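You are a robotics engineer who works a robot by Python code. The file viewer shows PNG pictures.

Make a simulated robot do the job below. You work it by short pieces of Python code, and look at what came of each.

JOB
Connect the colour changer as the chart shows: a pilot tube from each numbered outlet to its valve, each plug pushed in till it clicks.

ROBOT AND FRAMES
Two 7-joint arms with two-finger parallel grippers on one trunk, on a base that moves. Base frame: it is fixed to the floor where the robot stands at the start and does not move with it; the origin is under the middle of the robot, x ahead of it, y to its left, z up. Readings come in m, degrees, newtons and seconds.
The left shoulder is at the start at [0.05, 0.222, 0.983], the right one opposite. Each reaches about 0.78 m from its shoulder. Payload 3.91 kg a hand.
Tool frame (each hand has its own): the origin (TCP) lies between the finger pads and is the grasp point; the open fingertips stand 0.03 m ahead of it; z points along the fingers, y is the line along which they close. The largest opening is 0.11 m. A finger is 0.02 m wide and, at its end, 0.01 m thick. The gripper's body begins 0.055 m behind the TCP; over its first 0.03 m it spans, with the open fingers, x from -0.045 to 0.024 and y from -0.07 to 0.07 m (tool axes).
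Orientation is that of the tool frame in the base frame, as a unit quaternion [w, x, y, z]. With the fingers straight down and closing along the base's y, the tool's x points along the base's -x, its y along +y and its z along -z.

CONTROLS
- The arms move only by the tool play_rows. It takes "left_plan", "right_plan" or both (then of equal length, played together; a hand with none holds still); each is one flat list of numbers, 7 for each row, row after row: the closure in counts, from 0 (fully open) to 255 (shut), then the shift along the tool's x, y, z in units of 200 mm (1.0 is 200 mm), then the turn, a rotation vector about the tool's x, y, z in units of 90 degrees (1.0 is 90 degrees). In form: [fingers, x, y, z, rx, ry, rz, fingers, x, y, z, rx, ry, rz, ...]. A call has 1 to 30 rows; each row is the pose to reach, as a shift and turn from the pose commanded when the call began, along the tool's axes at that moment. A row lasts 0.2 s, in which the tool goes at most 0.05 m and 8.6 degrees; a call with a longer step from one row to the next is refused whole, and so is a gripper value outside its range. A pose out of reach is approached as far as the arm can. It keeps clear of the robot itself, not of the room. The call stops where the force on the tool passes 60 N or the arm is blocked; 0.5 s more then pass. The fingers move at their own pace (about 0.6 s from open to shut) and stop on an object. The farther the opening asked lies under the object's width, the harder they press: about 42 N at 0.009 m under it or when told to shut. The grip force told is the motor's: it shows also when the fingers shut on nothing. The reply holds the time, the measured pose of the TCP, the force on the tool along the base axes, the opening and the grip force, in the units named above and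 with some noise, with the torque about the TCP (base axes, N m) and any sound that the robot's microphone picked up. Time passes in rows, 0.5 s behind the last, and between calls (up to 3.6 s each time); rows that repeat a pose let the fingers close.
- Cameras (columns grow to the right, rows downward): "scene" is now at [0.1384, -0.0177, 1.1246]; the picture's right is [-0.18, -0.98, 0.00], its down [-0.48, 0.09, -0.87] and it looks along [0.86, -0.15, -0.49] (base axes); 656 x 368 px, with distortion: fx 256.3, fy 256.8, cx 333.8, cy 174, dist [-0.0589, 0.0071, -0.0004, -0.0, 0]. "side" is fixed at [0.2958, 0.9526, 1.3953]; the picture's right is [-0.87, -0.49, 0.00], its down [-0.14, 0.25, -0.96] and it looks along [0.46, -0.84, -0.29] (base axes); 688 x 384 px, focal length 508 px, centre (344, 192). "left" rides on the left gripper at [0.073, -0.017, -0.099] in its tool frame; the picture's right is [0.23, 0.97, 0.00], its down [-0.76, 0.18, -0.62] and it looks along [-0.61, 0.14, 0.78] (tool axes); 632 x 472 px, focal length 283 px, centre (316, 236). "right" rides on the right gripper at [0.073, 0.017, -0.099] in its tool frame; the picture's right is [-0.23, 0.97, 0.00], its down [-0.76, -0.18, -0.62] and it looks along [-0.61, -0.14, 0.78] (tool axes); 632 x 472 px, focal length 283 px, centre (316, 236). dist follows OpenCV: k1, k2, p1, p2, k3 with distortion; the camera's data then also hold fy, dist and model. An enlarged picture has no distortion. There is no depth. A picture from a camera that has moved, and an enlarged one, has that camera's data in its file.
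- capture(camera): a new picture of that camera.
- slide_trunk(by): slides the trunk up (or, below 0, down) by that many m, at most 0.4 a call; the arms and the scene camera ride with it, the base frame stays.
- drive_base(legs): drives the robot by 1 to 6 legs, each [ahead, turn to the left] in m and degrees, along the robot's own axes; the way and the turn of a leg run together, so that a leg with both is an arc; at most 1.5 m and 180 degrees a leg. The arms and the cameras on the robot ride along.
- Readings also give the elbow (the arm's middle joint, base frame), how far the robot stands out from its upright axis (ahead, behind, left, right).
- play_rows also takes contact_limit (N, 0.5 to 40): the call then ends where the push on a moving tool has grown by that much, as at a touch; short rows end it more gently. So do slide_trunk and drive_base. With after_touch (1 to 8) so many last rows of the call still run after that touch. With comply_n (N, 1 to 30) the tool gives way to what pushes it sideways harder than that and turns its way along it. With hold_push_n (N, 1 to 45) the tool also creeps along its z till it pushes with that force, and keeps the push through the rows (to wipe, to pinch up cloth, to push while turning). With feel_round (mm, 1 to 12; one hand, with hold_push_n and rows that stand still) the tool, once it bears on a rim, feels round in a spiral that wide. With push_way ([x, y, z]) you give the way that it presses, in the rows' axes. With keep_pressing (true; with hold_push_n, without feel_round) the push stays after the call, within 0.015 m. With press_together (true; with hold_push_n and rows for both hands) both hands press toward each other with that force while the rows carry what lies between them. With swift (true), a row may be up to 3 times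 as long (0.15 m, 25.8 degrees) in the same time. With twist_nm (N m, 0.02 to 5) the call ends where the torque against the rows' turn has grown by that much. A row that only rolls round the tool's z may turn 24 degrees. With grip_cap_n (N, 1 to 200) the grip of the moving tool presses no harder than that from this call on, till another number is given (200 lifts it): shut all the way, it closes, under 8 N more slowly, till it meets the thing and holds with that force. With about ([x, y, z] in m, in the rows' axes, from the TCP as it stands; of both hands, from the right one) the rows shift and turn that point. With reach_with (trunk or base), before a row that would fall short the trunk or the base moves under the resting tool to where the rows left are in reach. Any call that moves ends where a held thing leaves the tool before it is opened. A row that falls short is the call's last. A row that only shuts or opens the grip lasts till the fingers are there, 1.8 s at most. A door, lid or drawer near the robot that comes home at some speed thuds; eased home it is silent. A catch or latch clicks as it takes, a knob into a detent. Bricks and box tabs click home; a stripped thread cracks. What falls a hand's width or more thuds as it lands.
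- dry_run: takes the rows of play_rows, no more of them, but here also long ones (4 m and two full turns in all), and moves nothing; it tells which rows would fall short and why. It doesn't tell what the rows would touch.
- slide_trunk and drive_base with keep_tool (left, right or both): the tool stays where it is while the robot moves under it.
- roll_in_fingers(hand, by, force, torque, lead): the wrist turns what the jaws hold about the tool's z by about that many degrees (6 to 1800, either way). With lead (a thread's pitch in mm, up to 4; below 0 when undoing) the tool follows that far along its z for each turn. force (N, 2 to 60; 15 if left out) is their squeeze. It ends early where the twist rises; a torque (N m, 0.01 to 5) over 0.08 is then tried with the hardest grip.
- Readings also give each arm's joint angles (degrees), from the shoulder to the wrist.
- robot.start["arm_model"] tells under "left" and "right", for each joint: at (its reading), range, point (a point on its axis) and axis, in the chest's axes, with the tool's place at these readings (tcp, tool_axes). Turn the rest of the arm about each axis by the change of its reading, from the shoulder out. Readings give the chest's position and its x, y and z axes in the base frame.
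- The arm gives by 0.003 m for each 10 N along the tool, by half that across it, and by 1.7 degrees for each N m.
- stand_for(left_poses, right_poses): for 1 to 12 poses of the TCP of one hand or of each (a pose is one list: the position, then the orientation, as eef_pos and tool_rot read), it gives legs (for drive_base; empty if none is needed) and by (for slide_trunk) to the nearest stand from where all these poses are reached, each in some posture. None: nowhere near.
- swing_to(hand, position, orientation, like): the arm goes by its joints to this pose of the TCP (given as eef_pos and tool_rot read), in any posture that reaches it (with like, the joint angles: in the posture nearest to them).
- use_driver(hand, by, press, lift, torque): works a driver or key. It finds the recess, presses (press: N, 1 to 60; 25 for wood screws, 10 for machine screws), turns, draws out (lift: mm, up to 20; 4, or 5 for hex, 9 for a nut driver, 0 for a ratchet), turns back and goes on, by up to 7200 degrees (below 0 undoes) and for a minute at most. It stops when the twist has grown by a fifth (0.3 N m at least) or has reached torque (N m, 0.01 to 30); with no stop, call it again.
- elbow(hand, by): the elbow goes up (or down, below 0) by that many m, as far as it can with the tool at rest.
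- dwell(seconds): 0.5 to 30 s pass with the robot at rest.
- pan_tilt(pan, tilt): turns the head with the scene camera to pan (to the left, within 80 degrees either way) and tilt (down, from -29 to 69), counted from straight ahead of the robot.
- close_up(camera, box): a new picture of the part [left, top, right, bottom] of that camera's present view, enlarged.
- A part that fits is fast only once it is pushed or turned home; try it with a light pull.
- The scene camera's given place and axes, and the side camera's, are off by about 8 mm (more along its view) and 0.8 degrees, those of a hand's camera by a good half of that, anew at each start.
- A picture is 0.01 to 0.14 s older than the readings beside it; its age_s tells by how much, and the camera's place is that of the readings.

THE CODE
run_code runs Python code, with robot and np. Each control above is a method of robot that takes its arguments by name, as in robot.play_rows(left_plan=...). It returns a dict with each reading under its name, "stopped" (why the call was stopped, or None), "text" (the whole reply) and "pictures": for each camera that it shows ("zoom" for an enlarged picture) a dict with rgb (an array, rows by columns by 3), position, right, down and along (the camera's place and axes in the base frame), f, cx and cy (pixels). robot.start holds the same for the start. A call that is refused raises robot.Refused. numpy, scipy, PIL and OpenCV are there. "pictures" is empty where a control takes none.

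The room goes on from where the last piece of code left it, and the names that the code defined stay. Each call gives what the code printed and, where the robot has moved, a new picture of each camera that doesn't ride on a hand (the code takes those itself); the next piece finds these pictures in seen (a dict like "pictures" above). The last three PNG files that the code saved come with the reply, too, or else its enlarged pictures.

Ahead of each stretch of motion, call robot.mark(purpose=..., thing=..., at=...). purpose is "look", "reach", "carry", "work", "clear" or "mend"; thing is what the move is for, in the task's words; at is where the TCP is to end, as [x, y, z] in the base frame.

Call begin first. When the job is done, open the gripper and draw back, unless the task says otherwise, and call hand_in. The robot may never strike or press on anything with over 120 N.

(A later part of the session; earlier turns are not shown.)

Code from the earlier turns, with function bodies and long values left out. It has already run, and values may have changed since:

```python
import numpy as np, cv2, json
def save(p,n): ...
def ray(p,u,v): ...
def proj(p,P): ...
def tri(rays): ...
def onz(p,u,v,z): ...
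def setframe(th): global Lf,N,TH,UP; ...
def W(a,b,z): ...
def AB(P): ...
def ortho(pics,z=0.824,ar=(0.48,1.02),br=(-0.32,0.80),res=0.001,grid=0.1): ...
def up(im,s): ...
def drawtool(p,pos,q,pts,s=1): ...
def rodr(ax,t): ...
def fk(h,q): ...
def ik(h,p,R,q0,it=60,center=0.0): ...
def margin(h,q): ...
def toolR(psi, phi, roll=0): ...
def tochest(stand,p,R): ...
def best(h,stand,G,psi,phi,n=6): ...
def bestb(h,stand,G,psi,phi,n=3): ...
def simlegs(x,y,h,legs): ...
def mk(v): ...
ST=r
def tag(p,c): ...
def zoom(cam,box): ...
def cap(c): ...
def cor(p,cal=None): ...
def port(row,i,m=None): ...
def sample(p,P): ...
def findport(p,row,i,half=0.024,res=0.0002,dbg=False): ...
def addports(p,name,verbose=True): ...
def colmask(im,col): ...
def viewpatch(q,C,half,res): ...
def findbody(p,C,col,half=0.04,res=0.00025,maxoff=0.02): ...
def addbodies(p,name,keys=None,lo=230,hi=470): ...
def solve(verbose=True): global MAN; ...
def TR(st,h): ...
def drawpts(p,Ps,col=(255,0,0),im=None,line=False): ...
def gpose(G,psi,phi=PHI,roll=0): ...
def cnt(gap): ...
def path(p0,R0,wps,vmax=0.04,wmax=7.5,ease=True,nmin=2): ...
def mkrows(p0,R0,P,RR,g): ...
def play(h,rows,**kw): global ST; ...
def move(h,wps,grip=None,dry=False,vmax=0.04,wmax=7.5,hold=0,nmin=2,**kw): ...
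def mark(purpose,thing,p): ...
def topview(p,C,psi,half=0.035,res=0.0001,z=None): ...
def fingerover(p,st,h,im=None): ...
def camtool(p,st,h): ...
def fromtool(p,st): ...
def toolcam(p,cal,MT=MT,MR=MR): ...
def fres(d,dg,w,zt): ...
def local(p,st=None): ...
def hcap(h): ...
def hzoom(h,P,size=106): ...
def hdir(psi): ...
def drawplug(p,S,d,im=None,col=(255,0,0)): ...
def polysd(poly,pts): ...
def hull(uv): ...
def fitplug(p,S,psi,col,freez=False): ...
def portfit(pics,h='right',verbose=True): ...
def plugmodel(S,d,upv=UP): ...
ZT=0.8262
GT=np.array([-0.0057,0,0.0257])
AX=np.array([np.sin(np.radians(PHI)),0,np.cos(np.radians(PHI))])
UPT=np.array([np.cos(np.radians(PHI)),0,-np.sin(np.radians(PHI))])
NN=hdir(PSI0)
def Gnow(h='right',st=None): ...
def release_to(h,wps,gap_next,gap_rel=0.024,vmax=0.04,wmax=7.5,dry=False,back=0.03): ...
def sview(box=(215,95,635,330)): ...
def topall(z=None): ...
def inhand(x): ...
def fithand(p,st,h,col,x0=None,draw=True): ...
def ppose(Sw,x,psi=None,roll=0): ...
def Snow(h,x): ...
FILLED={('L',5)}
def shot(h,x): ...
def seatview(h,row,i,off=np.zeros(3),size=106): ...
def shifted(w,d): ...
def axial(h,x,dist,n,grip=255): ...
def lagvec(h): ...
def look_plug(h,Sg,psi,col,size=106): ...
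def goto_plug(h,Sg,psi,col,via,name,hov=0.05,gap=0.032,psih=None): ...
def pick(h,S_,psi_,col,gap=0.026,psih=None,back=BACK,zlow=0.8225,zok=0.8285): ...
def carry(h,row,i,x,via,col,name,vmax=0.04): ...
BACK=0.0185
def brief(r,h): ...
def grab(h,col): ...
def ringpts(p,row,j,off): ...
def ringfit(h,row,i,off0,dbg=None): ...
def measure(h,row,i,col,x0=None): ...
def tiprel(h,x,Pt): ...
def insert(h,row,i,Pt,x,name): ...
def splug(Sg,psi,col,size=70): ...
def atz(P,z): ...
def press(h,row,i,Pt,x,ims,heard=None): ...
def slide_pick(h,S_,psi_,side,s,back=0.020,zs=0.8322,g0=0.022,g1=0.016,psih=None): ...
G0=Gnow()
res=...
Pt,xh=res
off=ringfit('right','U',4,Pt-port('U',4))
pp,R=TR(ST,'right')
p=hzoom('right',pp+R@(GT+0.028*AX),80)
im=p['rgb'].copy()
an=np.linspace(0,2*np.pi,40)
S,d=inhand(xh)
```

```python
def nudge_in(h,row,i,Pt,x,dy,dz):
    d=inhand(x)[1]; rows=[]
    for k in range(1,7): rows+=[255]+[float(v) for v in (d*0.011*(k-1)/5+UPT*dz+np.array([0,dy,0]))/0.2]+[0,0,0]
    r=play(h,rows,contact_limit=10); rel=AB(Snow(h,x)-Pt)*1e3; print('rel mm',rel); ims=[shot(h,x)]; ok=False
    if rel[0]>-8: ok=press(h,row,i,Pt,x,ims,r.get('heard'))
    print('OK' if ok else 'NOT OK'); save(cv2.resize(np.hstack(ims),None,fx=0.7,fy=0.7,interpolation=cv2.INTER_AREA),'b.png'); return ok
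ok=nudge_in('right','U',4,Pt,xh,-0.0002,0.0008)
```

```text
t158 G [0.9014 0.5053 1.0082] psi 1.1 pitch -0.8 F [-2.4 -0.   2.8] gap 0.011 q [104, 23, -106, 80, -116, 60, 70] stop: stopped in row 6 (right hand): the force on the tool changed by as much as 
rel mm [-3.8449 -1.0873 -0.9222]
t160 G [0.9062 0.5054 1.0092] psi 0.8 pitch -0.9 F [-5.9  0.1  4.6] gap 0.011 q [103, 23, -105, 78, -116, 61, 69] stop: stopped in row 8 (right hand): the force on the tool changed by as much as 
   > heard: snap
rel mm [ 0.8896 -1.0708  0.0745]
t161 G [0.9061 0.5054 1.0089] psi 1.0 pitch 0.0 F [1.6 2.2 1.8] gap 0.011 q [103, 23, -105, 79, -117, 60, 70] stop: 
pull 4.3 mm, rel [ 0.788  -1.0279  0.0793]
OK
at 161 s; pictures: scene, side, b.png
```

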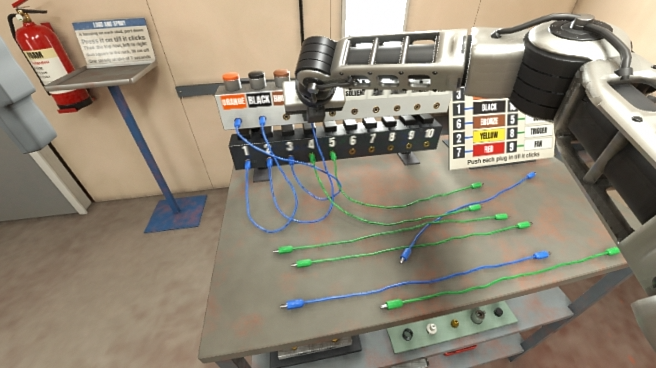

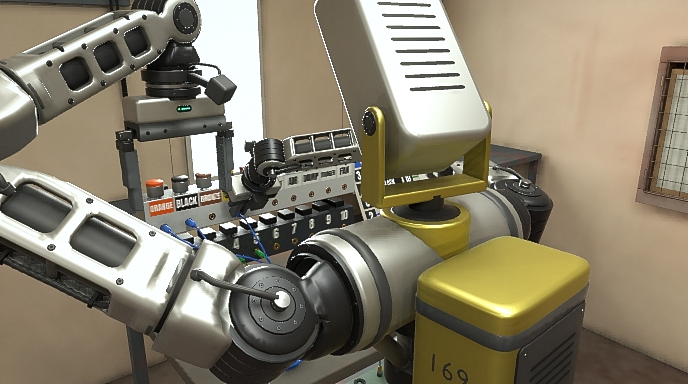

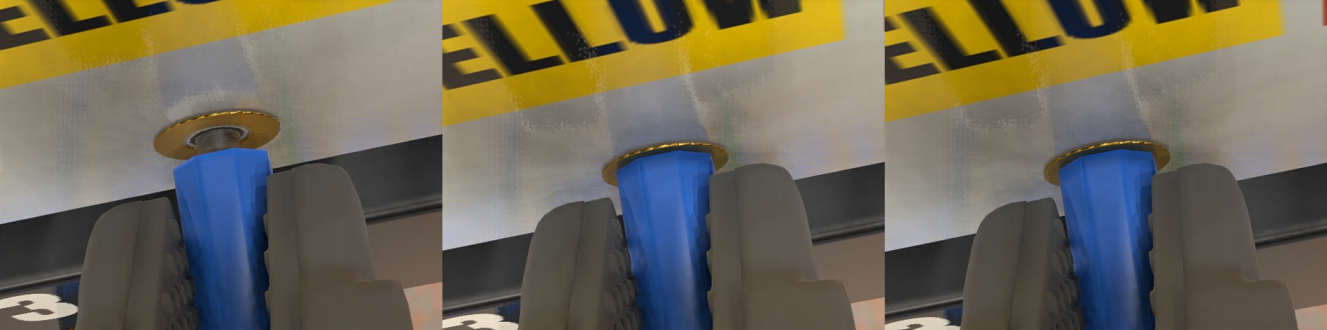

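```python
def insert(h,row,i,Pt,x,name):
    mark('work','push the %s plug in till it clicks'%name,ppose(Pt,x)[0]); Pa=Pt+0.0004*UP
    e=tiprel(h,x,Pt)
    if np.hypot(e[1],e[2])>3.2 and e[0]<-8:
        move(h,[ppose(Pa-NN*0.018,x)],vmax=0.005,contact_limit=6); print('tip',tiprel(h,x,Pt))
        r=move(h,[ppose(Pa-NN*0.0145,x),ppose(Pa-NN*0.001,x)],vmax=0.003,contact_limit=8)
    else: r=move(h,[ppose(Pa-NN*0.017,x),ppose(Pa-NN*0.001,x)],vmax=0.004,contact_limit=8)
    rel=AB(Snow(h,x)-Pt)*1e3; print('rel mm',rel); ims=[shot(h,x)]; ok=False; heard=r.get('heard')
    if rel[0]>-8.0: ok=press(h,row,i,Pt,x,ims,heard)
    print('OK' if ok else 'NOT OK'); save(cv2.resize(np.hstack(ims),None,fx=0.7,fy=0.7,interpolation=cv2.INTER_AREA),'b.png'); return ok
o=splug(W(0.694,0.073,ZT),-92,'G')
for G,psi in [((0.696,0.095,ZT),-92),((0.66,0.06,ZT),-88),((0.58,0.085,ZT),-90),((0.554,-0.085,ZT),-90),((0.81,0.085,ZT),-80),((0.815,-0.10,ZT),-70),((0.735,0.14,ZT),-85),((0.64,0.35,ZT),130)]:
    print(G,[ (round(m),np.round(q)) for m,q in bestb('right',(0.24,0.577,3.7,1.14),G,psi,45)[:1]])
Sg=o[0]+W(-0.003,0.003,0)
res=goto_plug('right',Sg,o[1],'G',[gpose(W(0.82,0.42,1.035),-15),gpose(W(0.73,0.19,0.96),-70)],'plug of the green pilot tube for outlet 8')
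```

```text
scene plug [0.6929 0.0712 0.8262] psi -96.2 res 0.16
(0.696, 0.095, 0.8262) [(21, array([  80.,   61., -107.,   90., -130.,   94.,  133.]))]
(0.66, 0.06, 0.8262) [(24, array([  74.,   72., -102.,   98., -137.,   91.,  129.]))]
(0.58, 0.085, 0.8262) [(17, array([  64.,   81.,  -96.,  117., -140.,   98.,  139.]))]
(0.554, -0.085, 0.8262) [(24, array([  48.,   95.,  -84.,   97., -140.,   70.,  121.]))]
(0.81, 0.085, 0.8262) [(34, array([  80.,   47., -108.,   63., -130.,   79.,  114.]))]
(0.815, -0.1, 0.8262) [(24, array([  73.,   49., -101.,   26., -119.,   46.,   75.]))]
(0.735, 0.14, 0.8262) [(22, array([  82.,   53., -109.,   87., -130.,   93.,  132.]))]
(0.64, 0.35, 0.8262) [(29, array([  68.,   57.,  -88.,   78.,  -55.,   86., -113.]))]
18 rows: every row is in reach
t165 G [0.6877 0.0919 0.8776] psi -96.3 pitch 0.3 F [0.  0.4 0.4] gap 0.0321 q [98, 62, -120, 93, -120, 97, 134] stop: 
plug [0.6914 0.0761 0.8262] psi -95.6 res 0.08
at 165 s; pictures: scene, side, a.png
```

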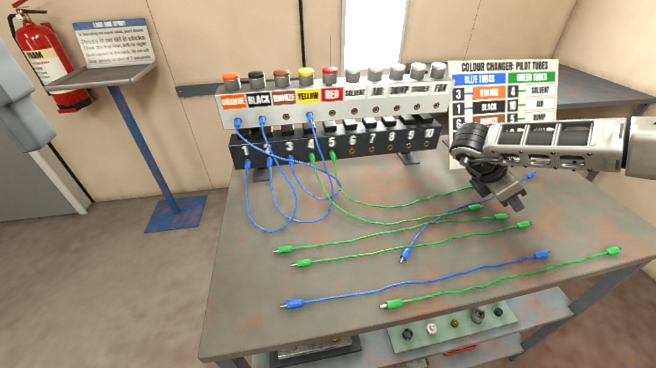

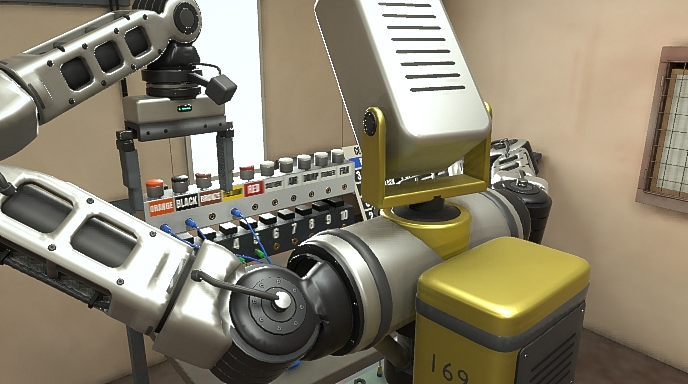

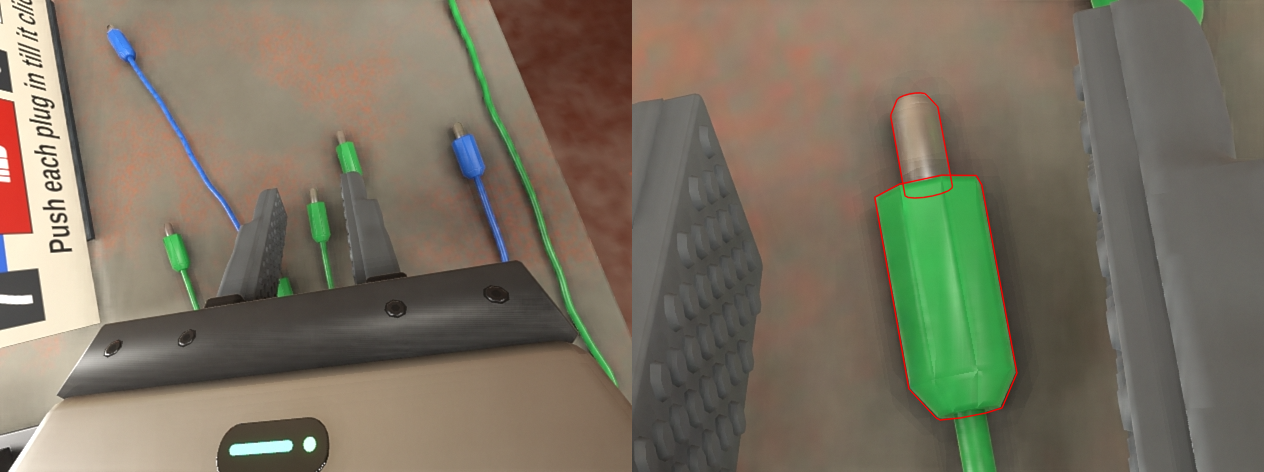

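```python
S_,psi_,e=res
xh=pick('right',S_,psi_,'G',gap=0.024,back=BACK)
if xh is not None:
    G0=Gnow(); res=carry('right','L',8,xh,[gpose(G0+0.055*UP+0.02*Lf,-92),gpose(W(0.745,0.215,0.96),-55),gpose(W(0.83,0.285,0.915),-12)],'G','green pilot tube plug to outlet 8',vmax=0.034)
```

```text
t168 G [0.6943 0.0952 0.8264] psi -95.4 pitch 0.0 F [ 0.5  0.5 -0.5] gap 0.0242 q [90, 58, -121, 88, -122, 90, 137] stop: stopped in row 7 (right hand): the force on the tool changed by as much as 
t169 G [0.6931 0.0946 0.8269] psi -95.4 pitch 0.0 F [0.5 0.7 0.1] gap 0.0114 q [90, 58, -121, 88, -122, 90, 137] stop: 
in hand: f 19.5 y -0.1 u 0.4 yaw -0.9 pitch 0.4 | tip f 31.5 y -0.6 u 0.6 | n 68 res 0.05
16 rows: every row is in reach
t172 G [0.8802 0.292  0.8932] psi -0.2 pitch 0.1 F [-0.   0.1 -0.6] gap 0.0113 q [99, 53, -120, 90, -128, 38, 66] stop: 
ringfit [(6, 72), (7, 72), (8, 72), (9, 72), (10, 72)] offset mm [-0.7216 -0.4555  0.2109] R 8.33 res 0.10
in hand: f 19.6 y -0.1 u -0.1 yaw -0.4 pitch 0.9 | tip f 31.6 y -0.3 u 0.4 | n 60 res 0.06
tip rel port mm [-12.1106   0.9199  -0.7922]
at 172 s; pictures: scene, side, c.png, a.png
```

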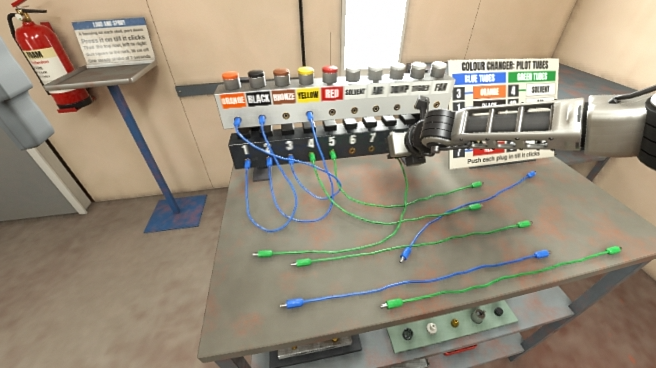

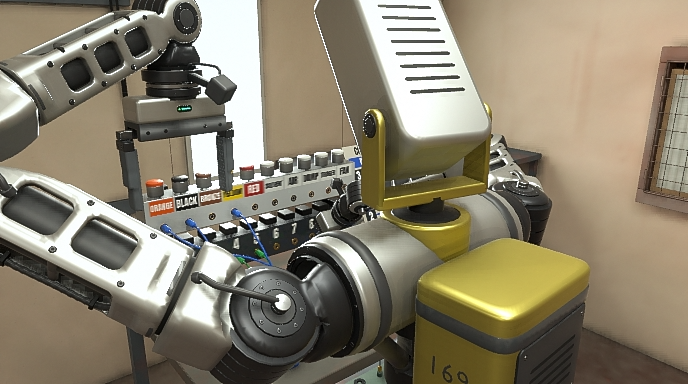

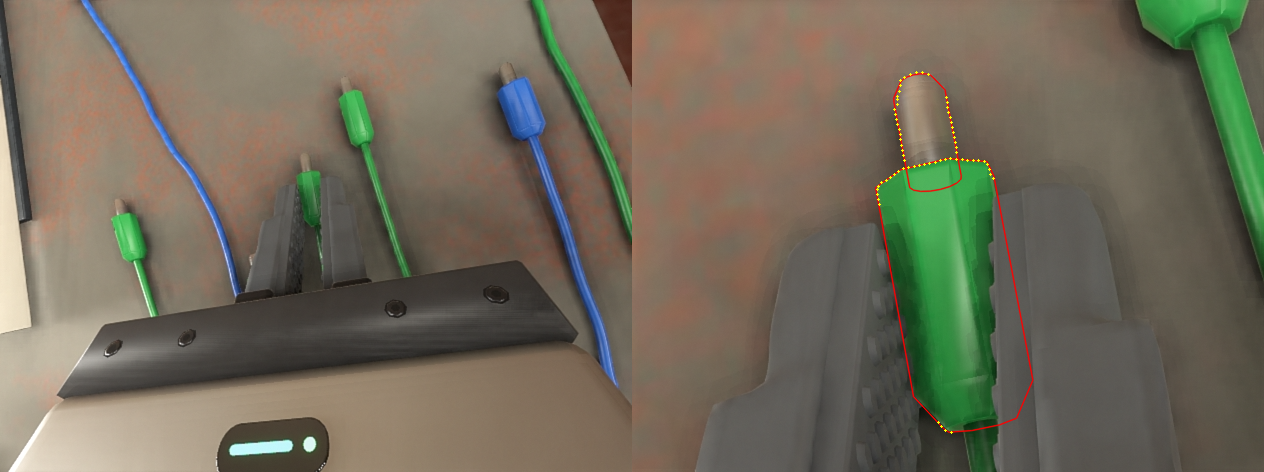

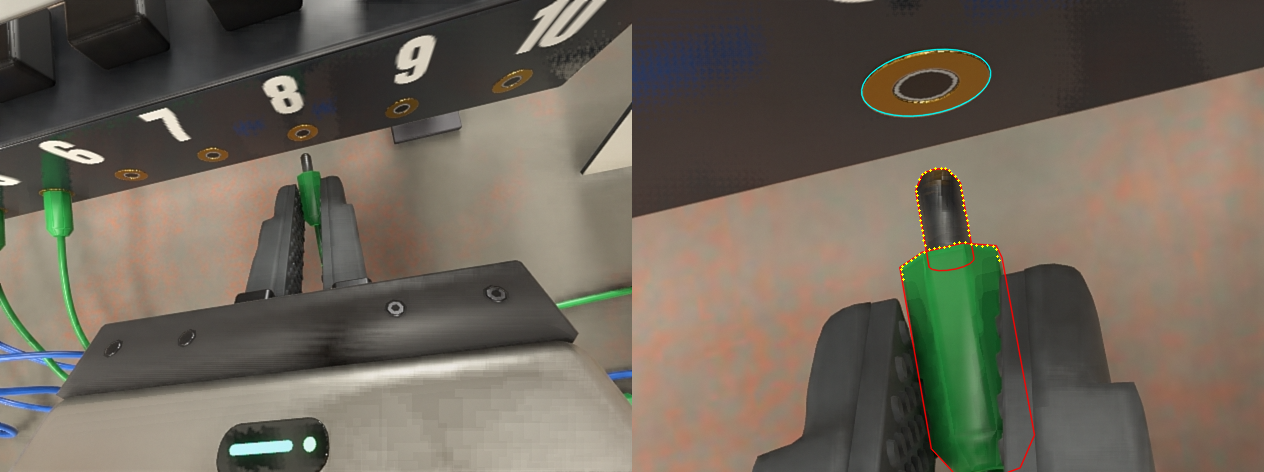

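```python
Pt,xh=res; ok=insert('right','L',8,Pt,xh,'green outlet 8')
save(topall(),'c.png'); o=splug(W(0.630,0.362,ZT),130,'B'); save(up(o[2],1.5),'a.png')
```

```text
t174 G [0.8996 0.291  0.8943] psi -0.1 pitch -0.5 F [-6.9  0.3  0.2] gap 0.0113 q [100, 49, -122, 84, -122, 35, 63] stop: 
rel mm [-4.7112 -0.0666  0.0728]
t176 G [0.9052 0.2904 0.8943] psi -0.1 pitch -1.0 F [-7.8 -0.5  2.6] gap 0.0113 q [99, 48, -121, 82, -120, 35, 61] stop: stopped in row 7 (right hand): the force on the tool changed by as much as 
   > heard: snap
rel mm [ 0.8729 -0.6015 -0.0528]
t177 G [0.905  0.2904 0.8944] psi -0.2 pitch -0.1 F [ 4.2 -0.9 -2.2] gap 0.0113 q [99, 49, -121, 83, -124, 35, 63] stop: 
pull 5.0 mm, rel [ 0.659  -0.7121  0.2957]
OK
scene plug [0.6335 0.3601 0.8262] psi 131.6 res 0.12
at 177 s; pictures: scene, side, b.png, c.png, a.png
```

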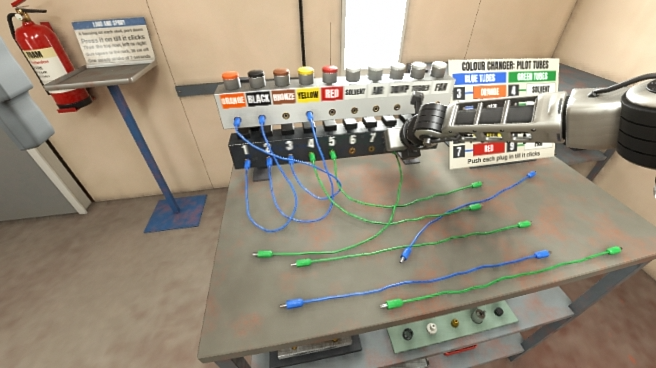

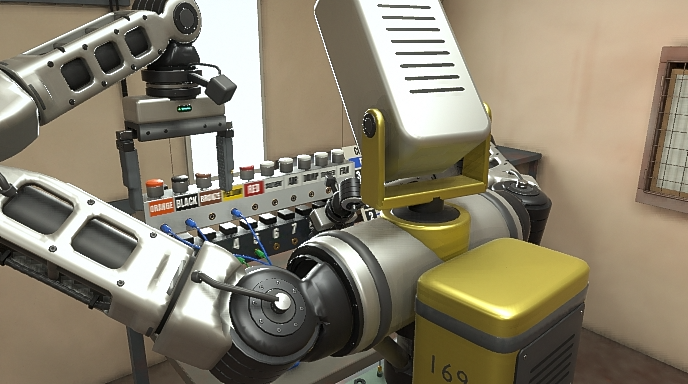

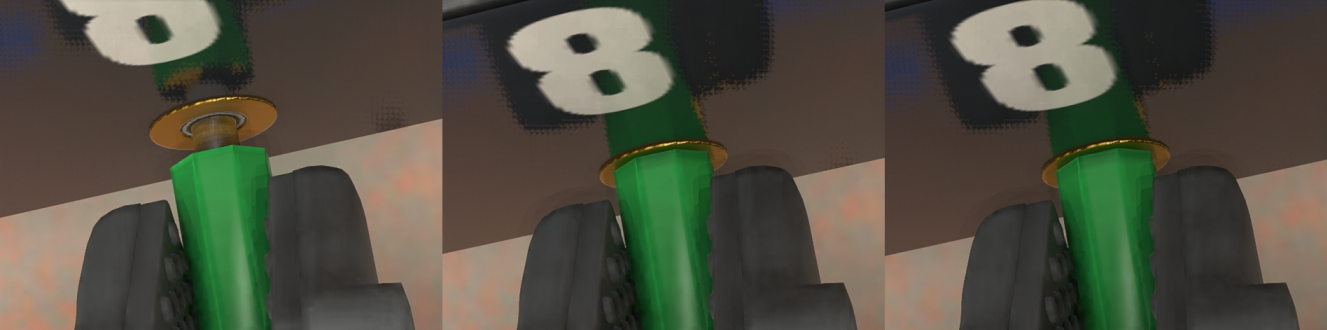

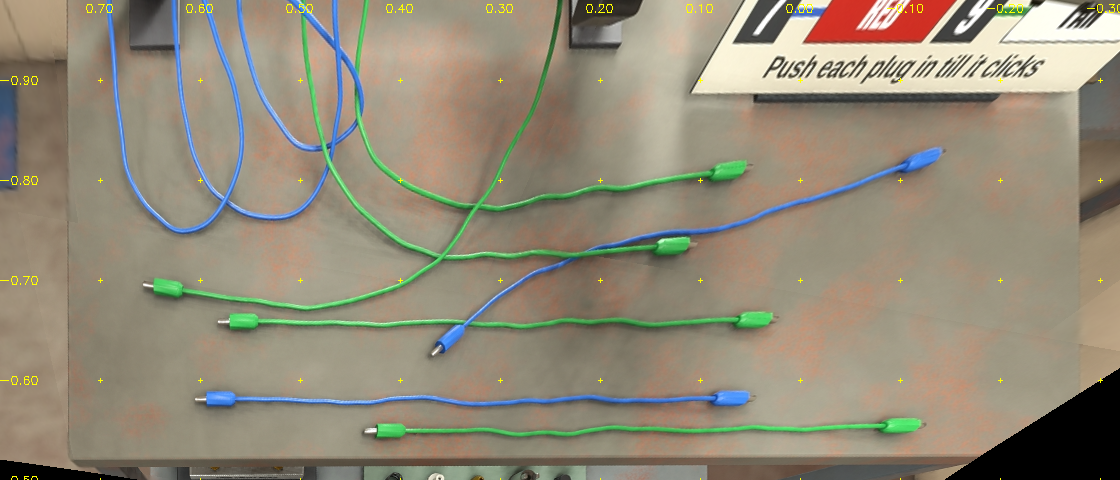

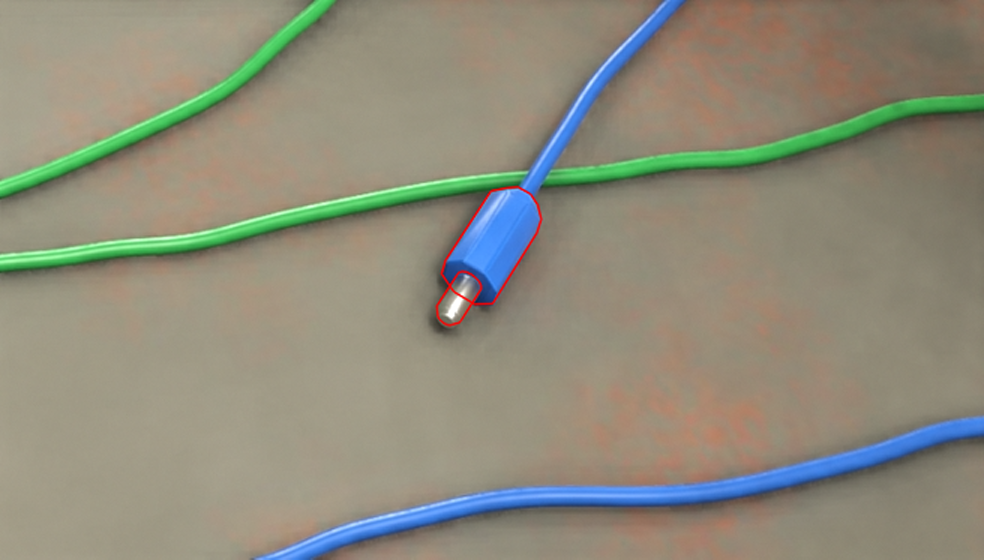

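```python
o=splug(W(0.823,-0.128,ZT),-70,'B')
Sg=o[0]+W(-0.002,0.006,0)
release_to('right',[gpose(W(0.83,0.17,0.945),-25),gpose(Sg-BACK*hdir(o[1])+0.05*UP,o[1]),gpose(Sg-BACK*hdir(o[1])-0.004*UP,o[1])],0.032,dry=True)
```

```text
scene plug [ 0.8238 -0.1306  0.8262] psi -70.4 res 0.13
17 rows: every row is in reach
at 177 s; pictures: scene, side, 431_zoom.png
```

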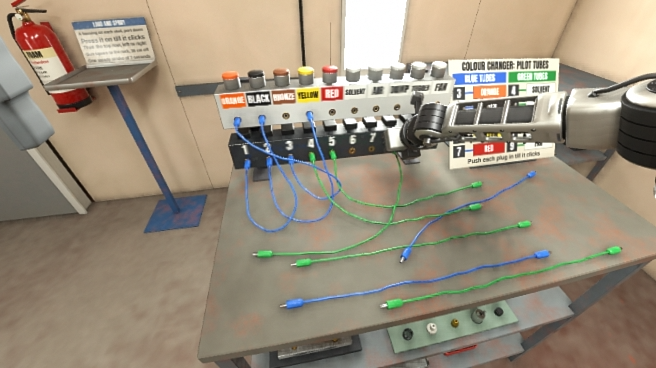

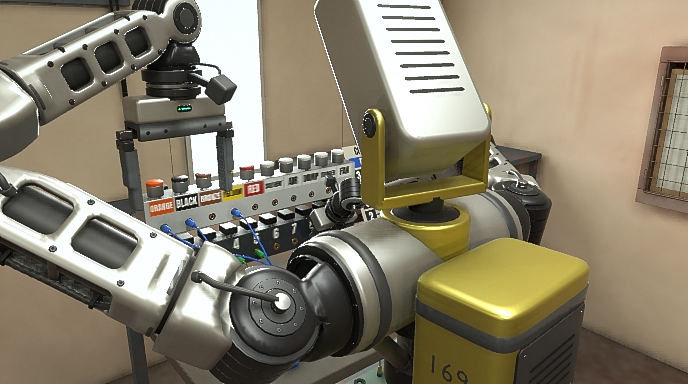

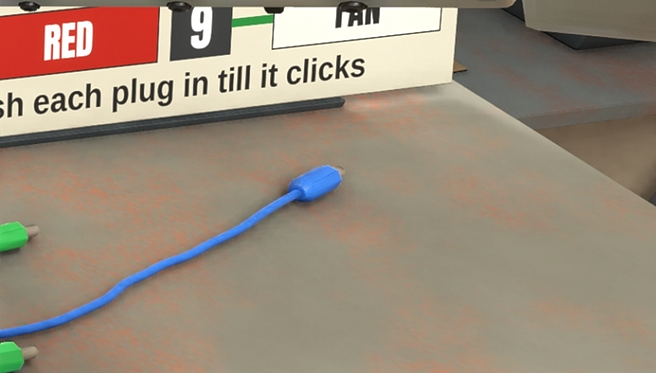

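```python
res=goto_plug('right',Sg,o[1],'B',[gpose(W(0.82,0.16,0.945),-28)],'plug of the blue pilot tube for outlet 7')
print(ST['chest position'])
```

```text
15 rows: every row is in reach
t181 G [ 0.8157 -0.1087  0.8738] psi -70.2 pitch -0.4 F [ 0.  -0.9  0. ] gap 0.0324 q [85, 51, -118, 29, -107, 48, 71] stop: 
plug [ 0.8202 -0.1248  0.8262] psi -70.9 res 0.08
[0.4435, 0.4397, 1.1338]
at 181 s; pictures: scene, side, a.png
```

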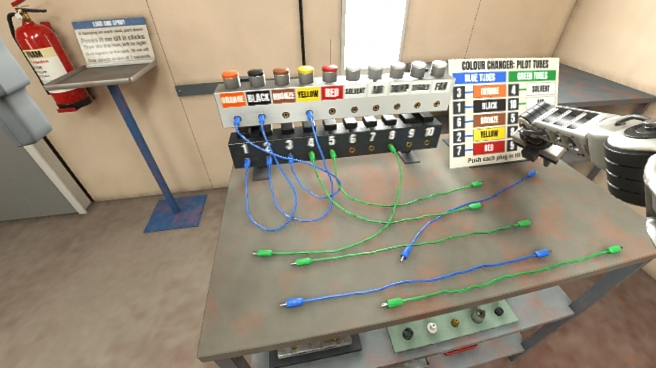

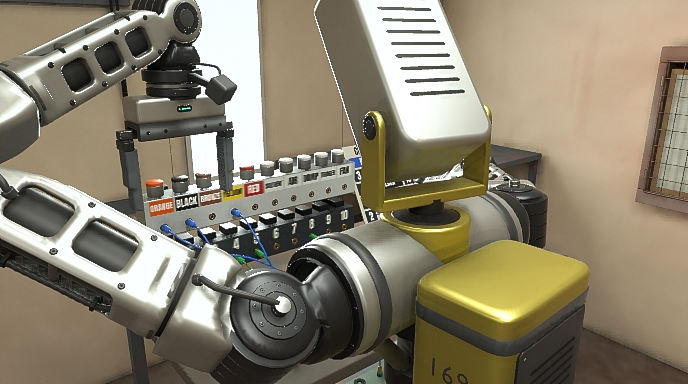

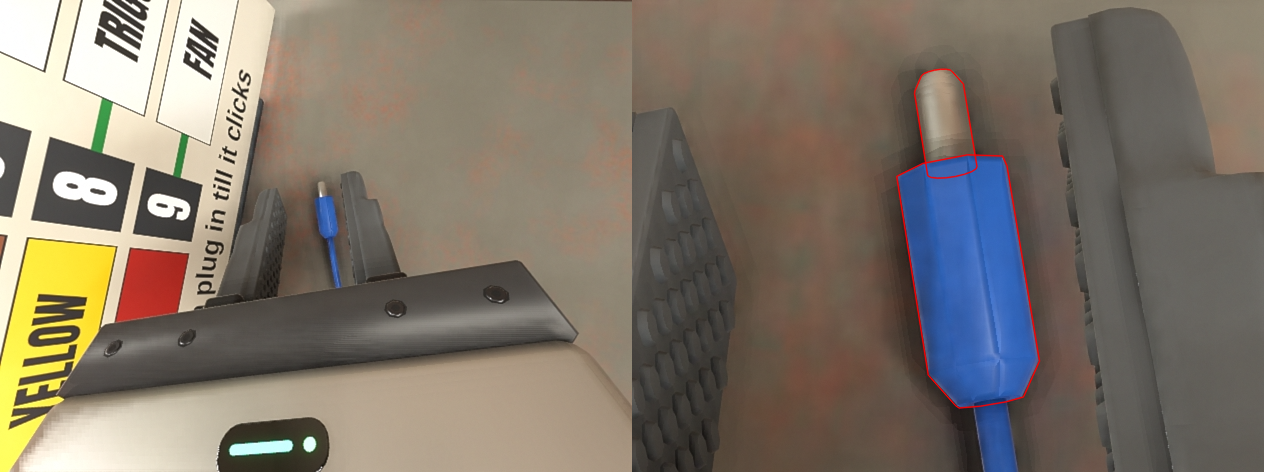

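```python
S_,psi_,e=res
xh=pick('right',S_,psi_,'B',gap=0.026,back=BACK)
if xh is not None:
    G0=Gnow(); res=carry('right','L',7,xh,[gpose(G0+0.05*UP+0.025*Lf-0.005*N,-68),gpose(W(0.805,0.12,0.975),-42),gpose(W(0.835,0.32,0.935),-8)],'B','blue pilot tube plug to outlet 7',vmax=0.036)
```

```text
t185 G [ 0.8142 -0.1064  0.8262] psi -70.6 pitch 0.3 F [-0.  -0.4  2.9] gap 0.0266 q [76, 46, -116, 20, -104, 43, 71] stop: stopped in row 7 (right hand): the force on the tool changed by as much as 
t185 G [ 0.8139 -0.1064  0.8262] psi -70.7 pitch 0.4 F [-1.2  0.8  2.2] gap 0.0113 q [76, 46, -116, 20, -104, 43, 72] stop: 
in hand: f 19.5 y -0.2 u 0.3 yaw 0.4 pitch -0.1 | tip f 31.5 y 0.0 u 0.3 | n 69 res 0.05
17 rows: every row is in reach
t189 G [0.88   0.3439 0.8931] psi -0.3 pitch -0.2 F [ 0.3  1.2 -0.5] gap 0.0113 q [99, 46, -118, 91, -131, 43, 74] stop: 
ringfit [(5, 21), (6, 72), (7, 72), (8, 27), (9, 72)] offset mm [-1.1989 -2.2258 -0.7106] R 8.38 res 0.16
in hand: f 19.9 y -0.1 u -0.9 yaw 0.4 pitch 0.3 | tip f 31.9 y 0.1 u -0.7 | n 60 res 0.06
tip rel port mm [-11.4145   0.0597  -1.2371]
at 189 s; pictures: scene, side, c.png, a.png
```

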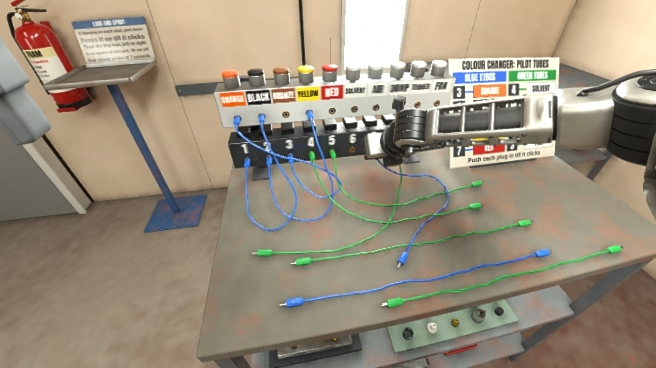

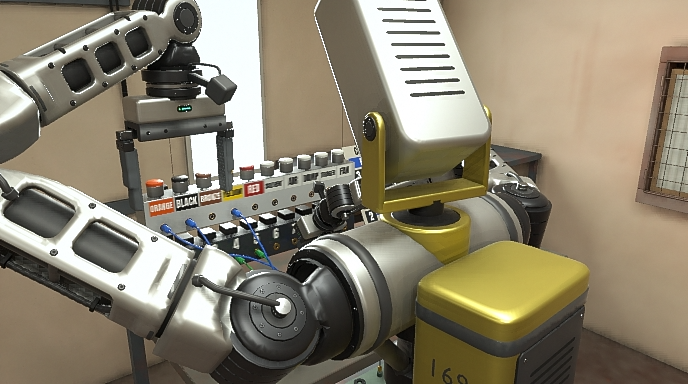

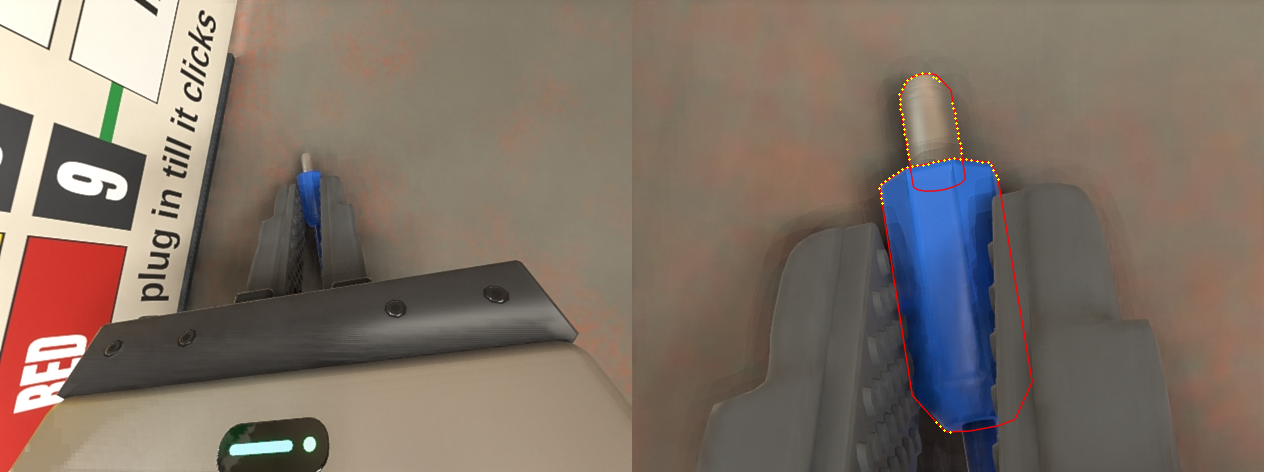

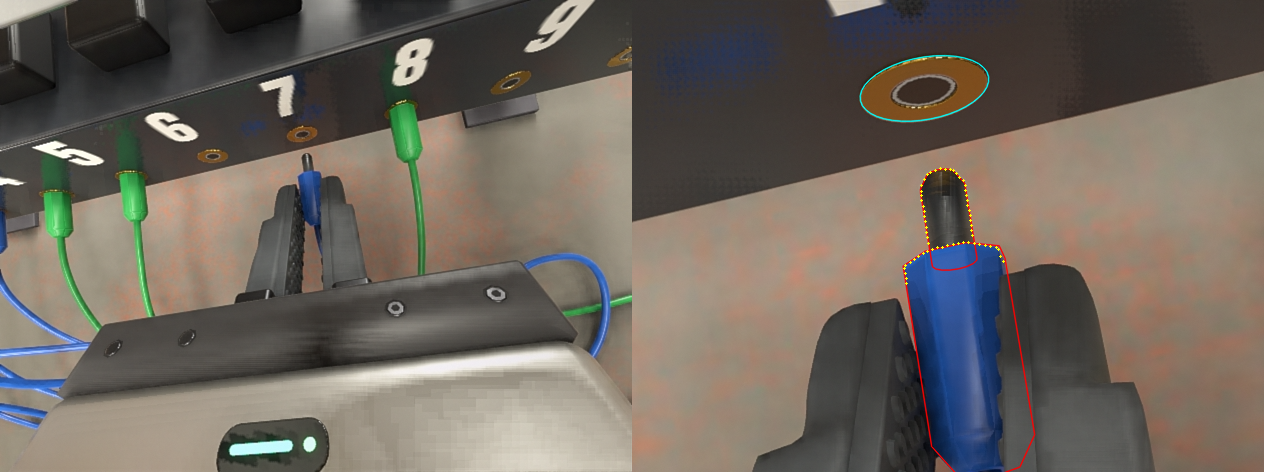

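```python
Pt,xh=res; ok=insert('right','L',7,Pt,xh,'blue outlet 7')
if ok:
    save(topall(),'c.png')
    res=goto_plug('right',W(0.579,0.064,ZT),-90,'B',[gpose(W(0.78,0.27,0.945),-30),gpose(W(0.63,0.13,0.925),-75)],'plug of the blue pilot tube for outlet 6')
```

```text
t191 G [0.8992 0.3448 0.8953] psi 0.6 pitch -0.4 F [-1.3 -0.3  0.4] gap 0.0113 q [100, 43, -120, 86, -126, 40, 70] stop: stopped in row 8 (right hand): the force on the tool changed by as much as 
rel mm [-4.1979  1.3728  0.9386]
t193 G [0.9051 0.3451 0.8958] psi 0.3 pitch -0.7 F [-4.3 -1.2  0.5] gap 0.0113 q [99, 43, -119, 84, -125, 40, 69] stop: stopped in row 8 (right hand): the force on the tool changed by as much as 
   > heard: snap
rel mm [1.7221 1.5658 1.3761]
t194 G [0.9052 0.3449 0.8957] psi 0.7 pitch -0.2 F [ 4.  -1.7 -3.7] gap 0.0113 q [99, 43, -119, 85, -126, 40, 69] stop: 
pull 3.6 mm, rel [1.7821 1.5521 1.3786]
OK
17 rows: every row is in reach
t199 G [0.5788 0.0816 0.8732] psi -89.8 pitch -0.1 F [ 0.4 -0.5 -0.5] gap 0.0323 q [100, 86, -122, 122, -134, 101, 133] stop: 
plug [0.5805 0.0625 0.8262] psi -90.1 res 0.07
at 199 s; pictures: scene, side, b.png, c.png, a.png
```

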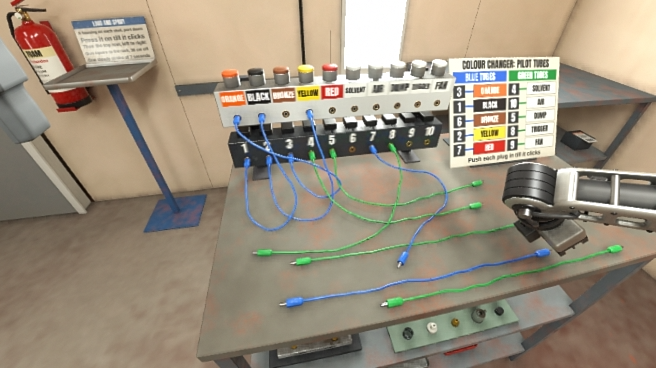

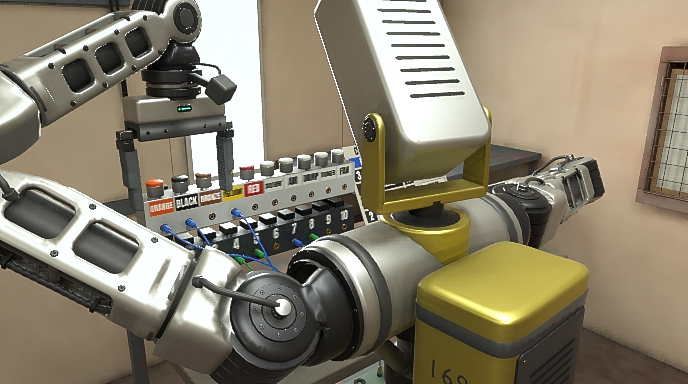

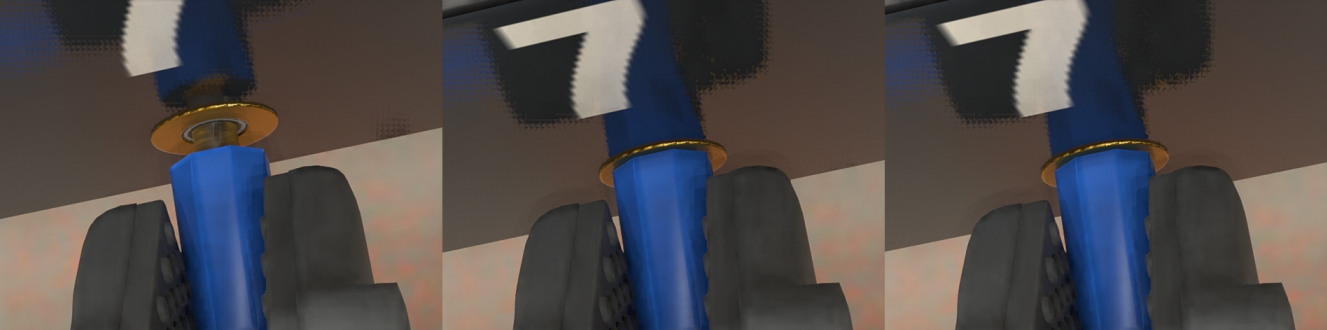

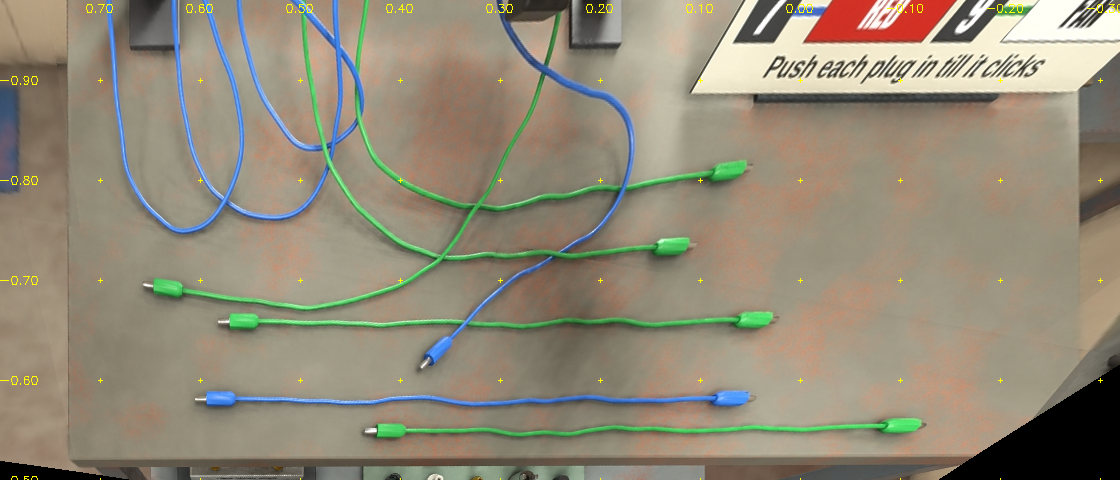

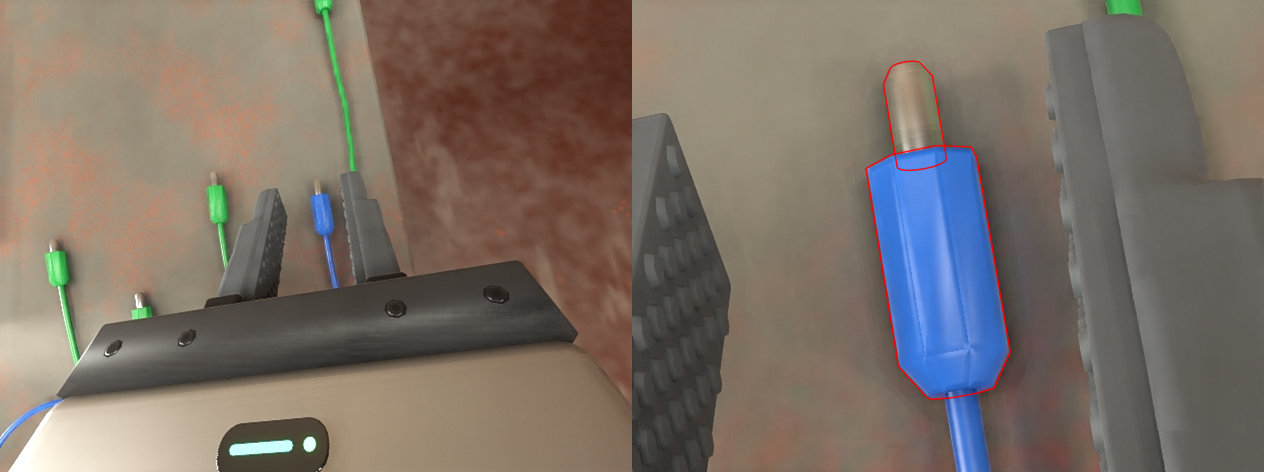

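```python
S_,psi_,e=res
xh=pick('right',S_,psi_,'B',gap=0.024,back=BACK)
if xh is not None:
    G0=Gnow(); res=carry('right','L',6,xh,[gpose(G0+0.055*UP+0.015*Lf+0.01*N,-87),gpose(W(0.70,0.21,0.985),-55),gpose(W(0.835,0.38,0.94),-10)],'B','blue pilot tube plug to outlet 6',vmax=0.034)
```

```text
t202 G [0.5794 0.0815 0.8249] psi -90.1 pitch -0.2 F [-0.2  0.4  0.6] gap 0.0244 q [93, 81, -125, 117, -136, 95, 140] stop: stopped in row 7 (right hand): the force on the tool changed by as much as 
t202 G [0.5794 0.0815 0.8249] psi -90.1 pitch -0.2 F [ 0.2 -0.4  0.2] gap 0.0115 q [93, 81, -125, 117, -136, 95, 140] stop: 
in hand: f 19.3 y -0.1 u 0.6 yaw 1.2 pitch 0.6 | tip f 31.3 y 0.6 u 1.0 | n 64 res 0.00
17 rows: every row is in reach
t206 G [0.8798 0.401  0.8952] psi 0.4 pitch -0.1 F [-0.   0.1 -0.4] gap 0.0115 q [94, 40, -111, 91, -133, 51, 77] stop: 
ringfit [(4, 22), (5, 25), (6, 72), (7, 26), (8, 23)] offset mm [-0.4784 -0.58    1.3632] R 8.39 res 0.08
in hand: f 19.5 y -0.1 u -0.4 yaw 1.2 pitch 1.3 | tip f 31.5 y 0.6 u 0.4 | n 61 res 0.06
tip rel port mm [-12.5102   1.3621  -0.0924]
at 206 s; pictures: scene, side, c.png, a.png
```

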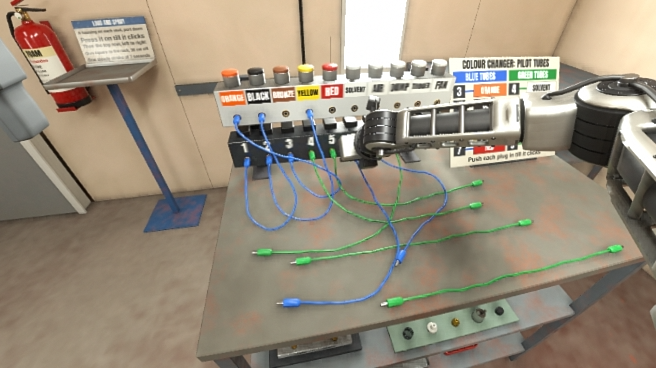

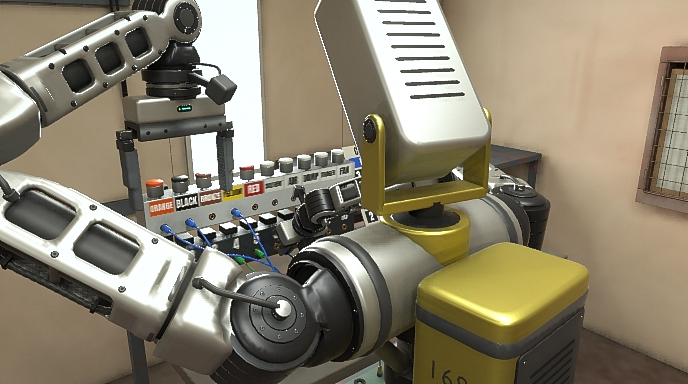

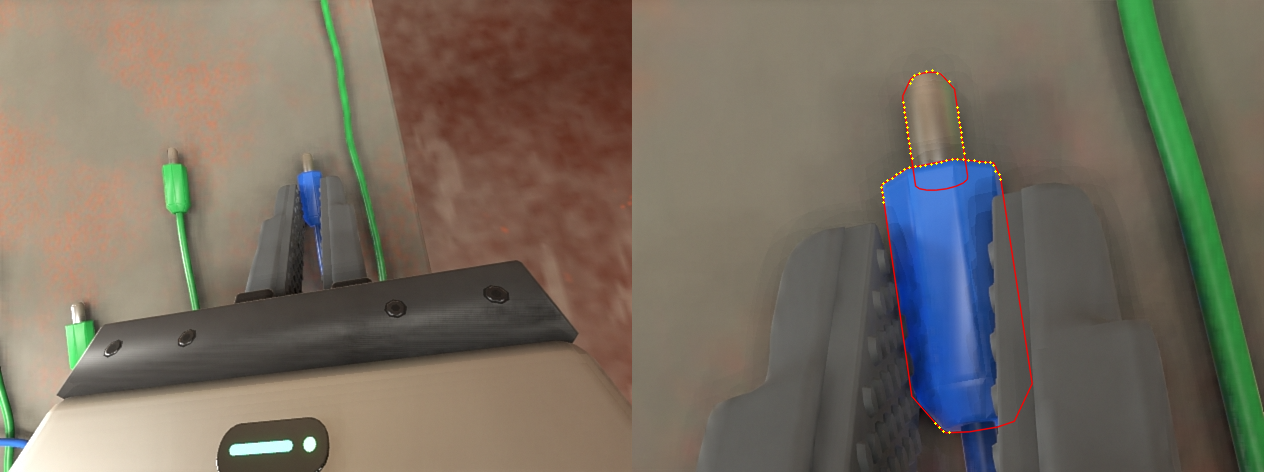

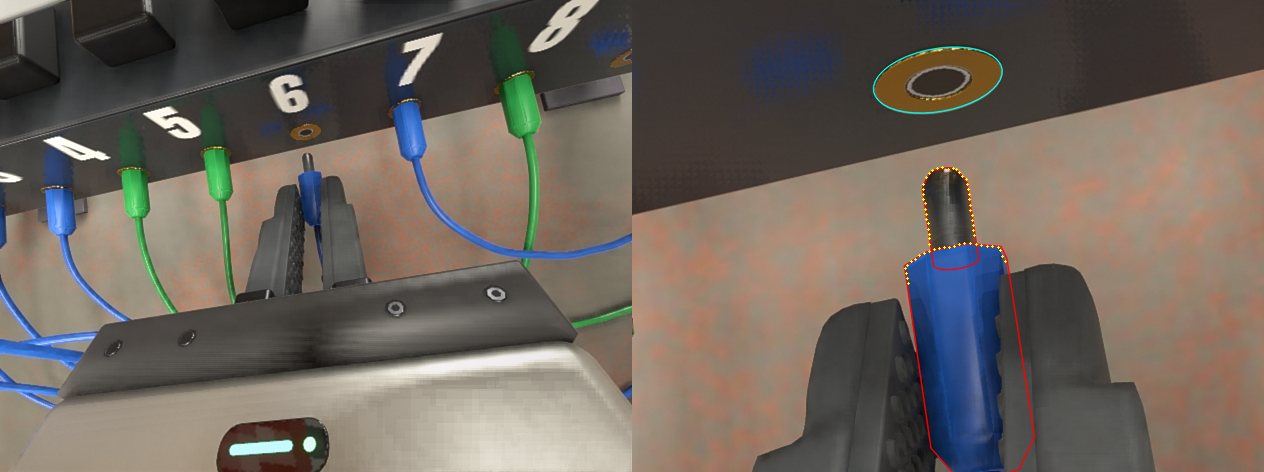

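```python
Pt,xh=res; ok=insert('right','L',6,Pt,xh,'blue outlet 6')
if ok:
    save(topall(),'c.png'); o=splug(W(0.58,0.595,ZT),90,'B')
    res=goto_plug('right',o[0],o[1],'B',[gpose(W(0.78,0.39,0.955),15),gpose(W(0.645,0.49,0.935),62)],'free plug of the blue tube from outlet 6')
```

```text
t209 G [0.9004 0.3985 0.8936] psi 1.3 pitch -0.9 F [-2.3 -1.1 -1.5] gap 0.0115 q [94, 38, -111, 85, -128, 47, 70] stop: stopped in row 8 (right hand): the force on the tool changed by as much as 
rel mm [-3.8582 -0.6838 -1.9567]
t211 G [0.9051 0.3982 0.8939] psi 1.2 pitch -0.9 F [-5.1 -0.6  1.6] gap 0.0115 q [93, 38, -110, 83, -128, 47, 69] stop: stopped in row 8 (right hand): the force on the tool changed by as much as 
   > heard: snap
rel mm [ 0.7938 -1.0255 -1.6494]
t212 G [0.9051 0.3982 0.8937] psi 1.1 pitch -0.1 F [ 5.   1.  -3.9] gap 0.0115 q [93, 38, -110, 84, -130, 47, 71] stop: 
pull 3.9 mm, rel [ 0.8067 -1.0859 -1.6104]
OK
scene plug [0.5829 0.5985 0.8262] psi 81.0 res 0.11
17 rows: every row is in reach
t216 G [0.5786 0.5806 0.8762] psi 81.1 pitch -0.3 F [-0.4  1.4 -0.3] gap 0.0323 q [93, 47, -116, 130, -116, 26, 16] stop: 
plug [0.5816 0.5983 0.8262] psi 80.6 res 0.04
at 216 s; pictures: scene, side, b.png, c.png, a.png
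```

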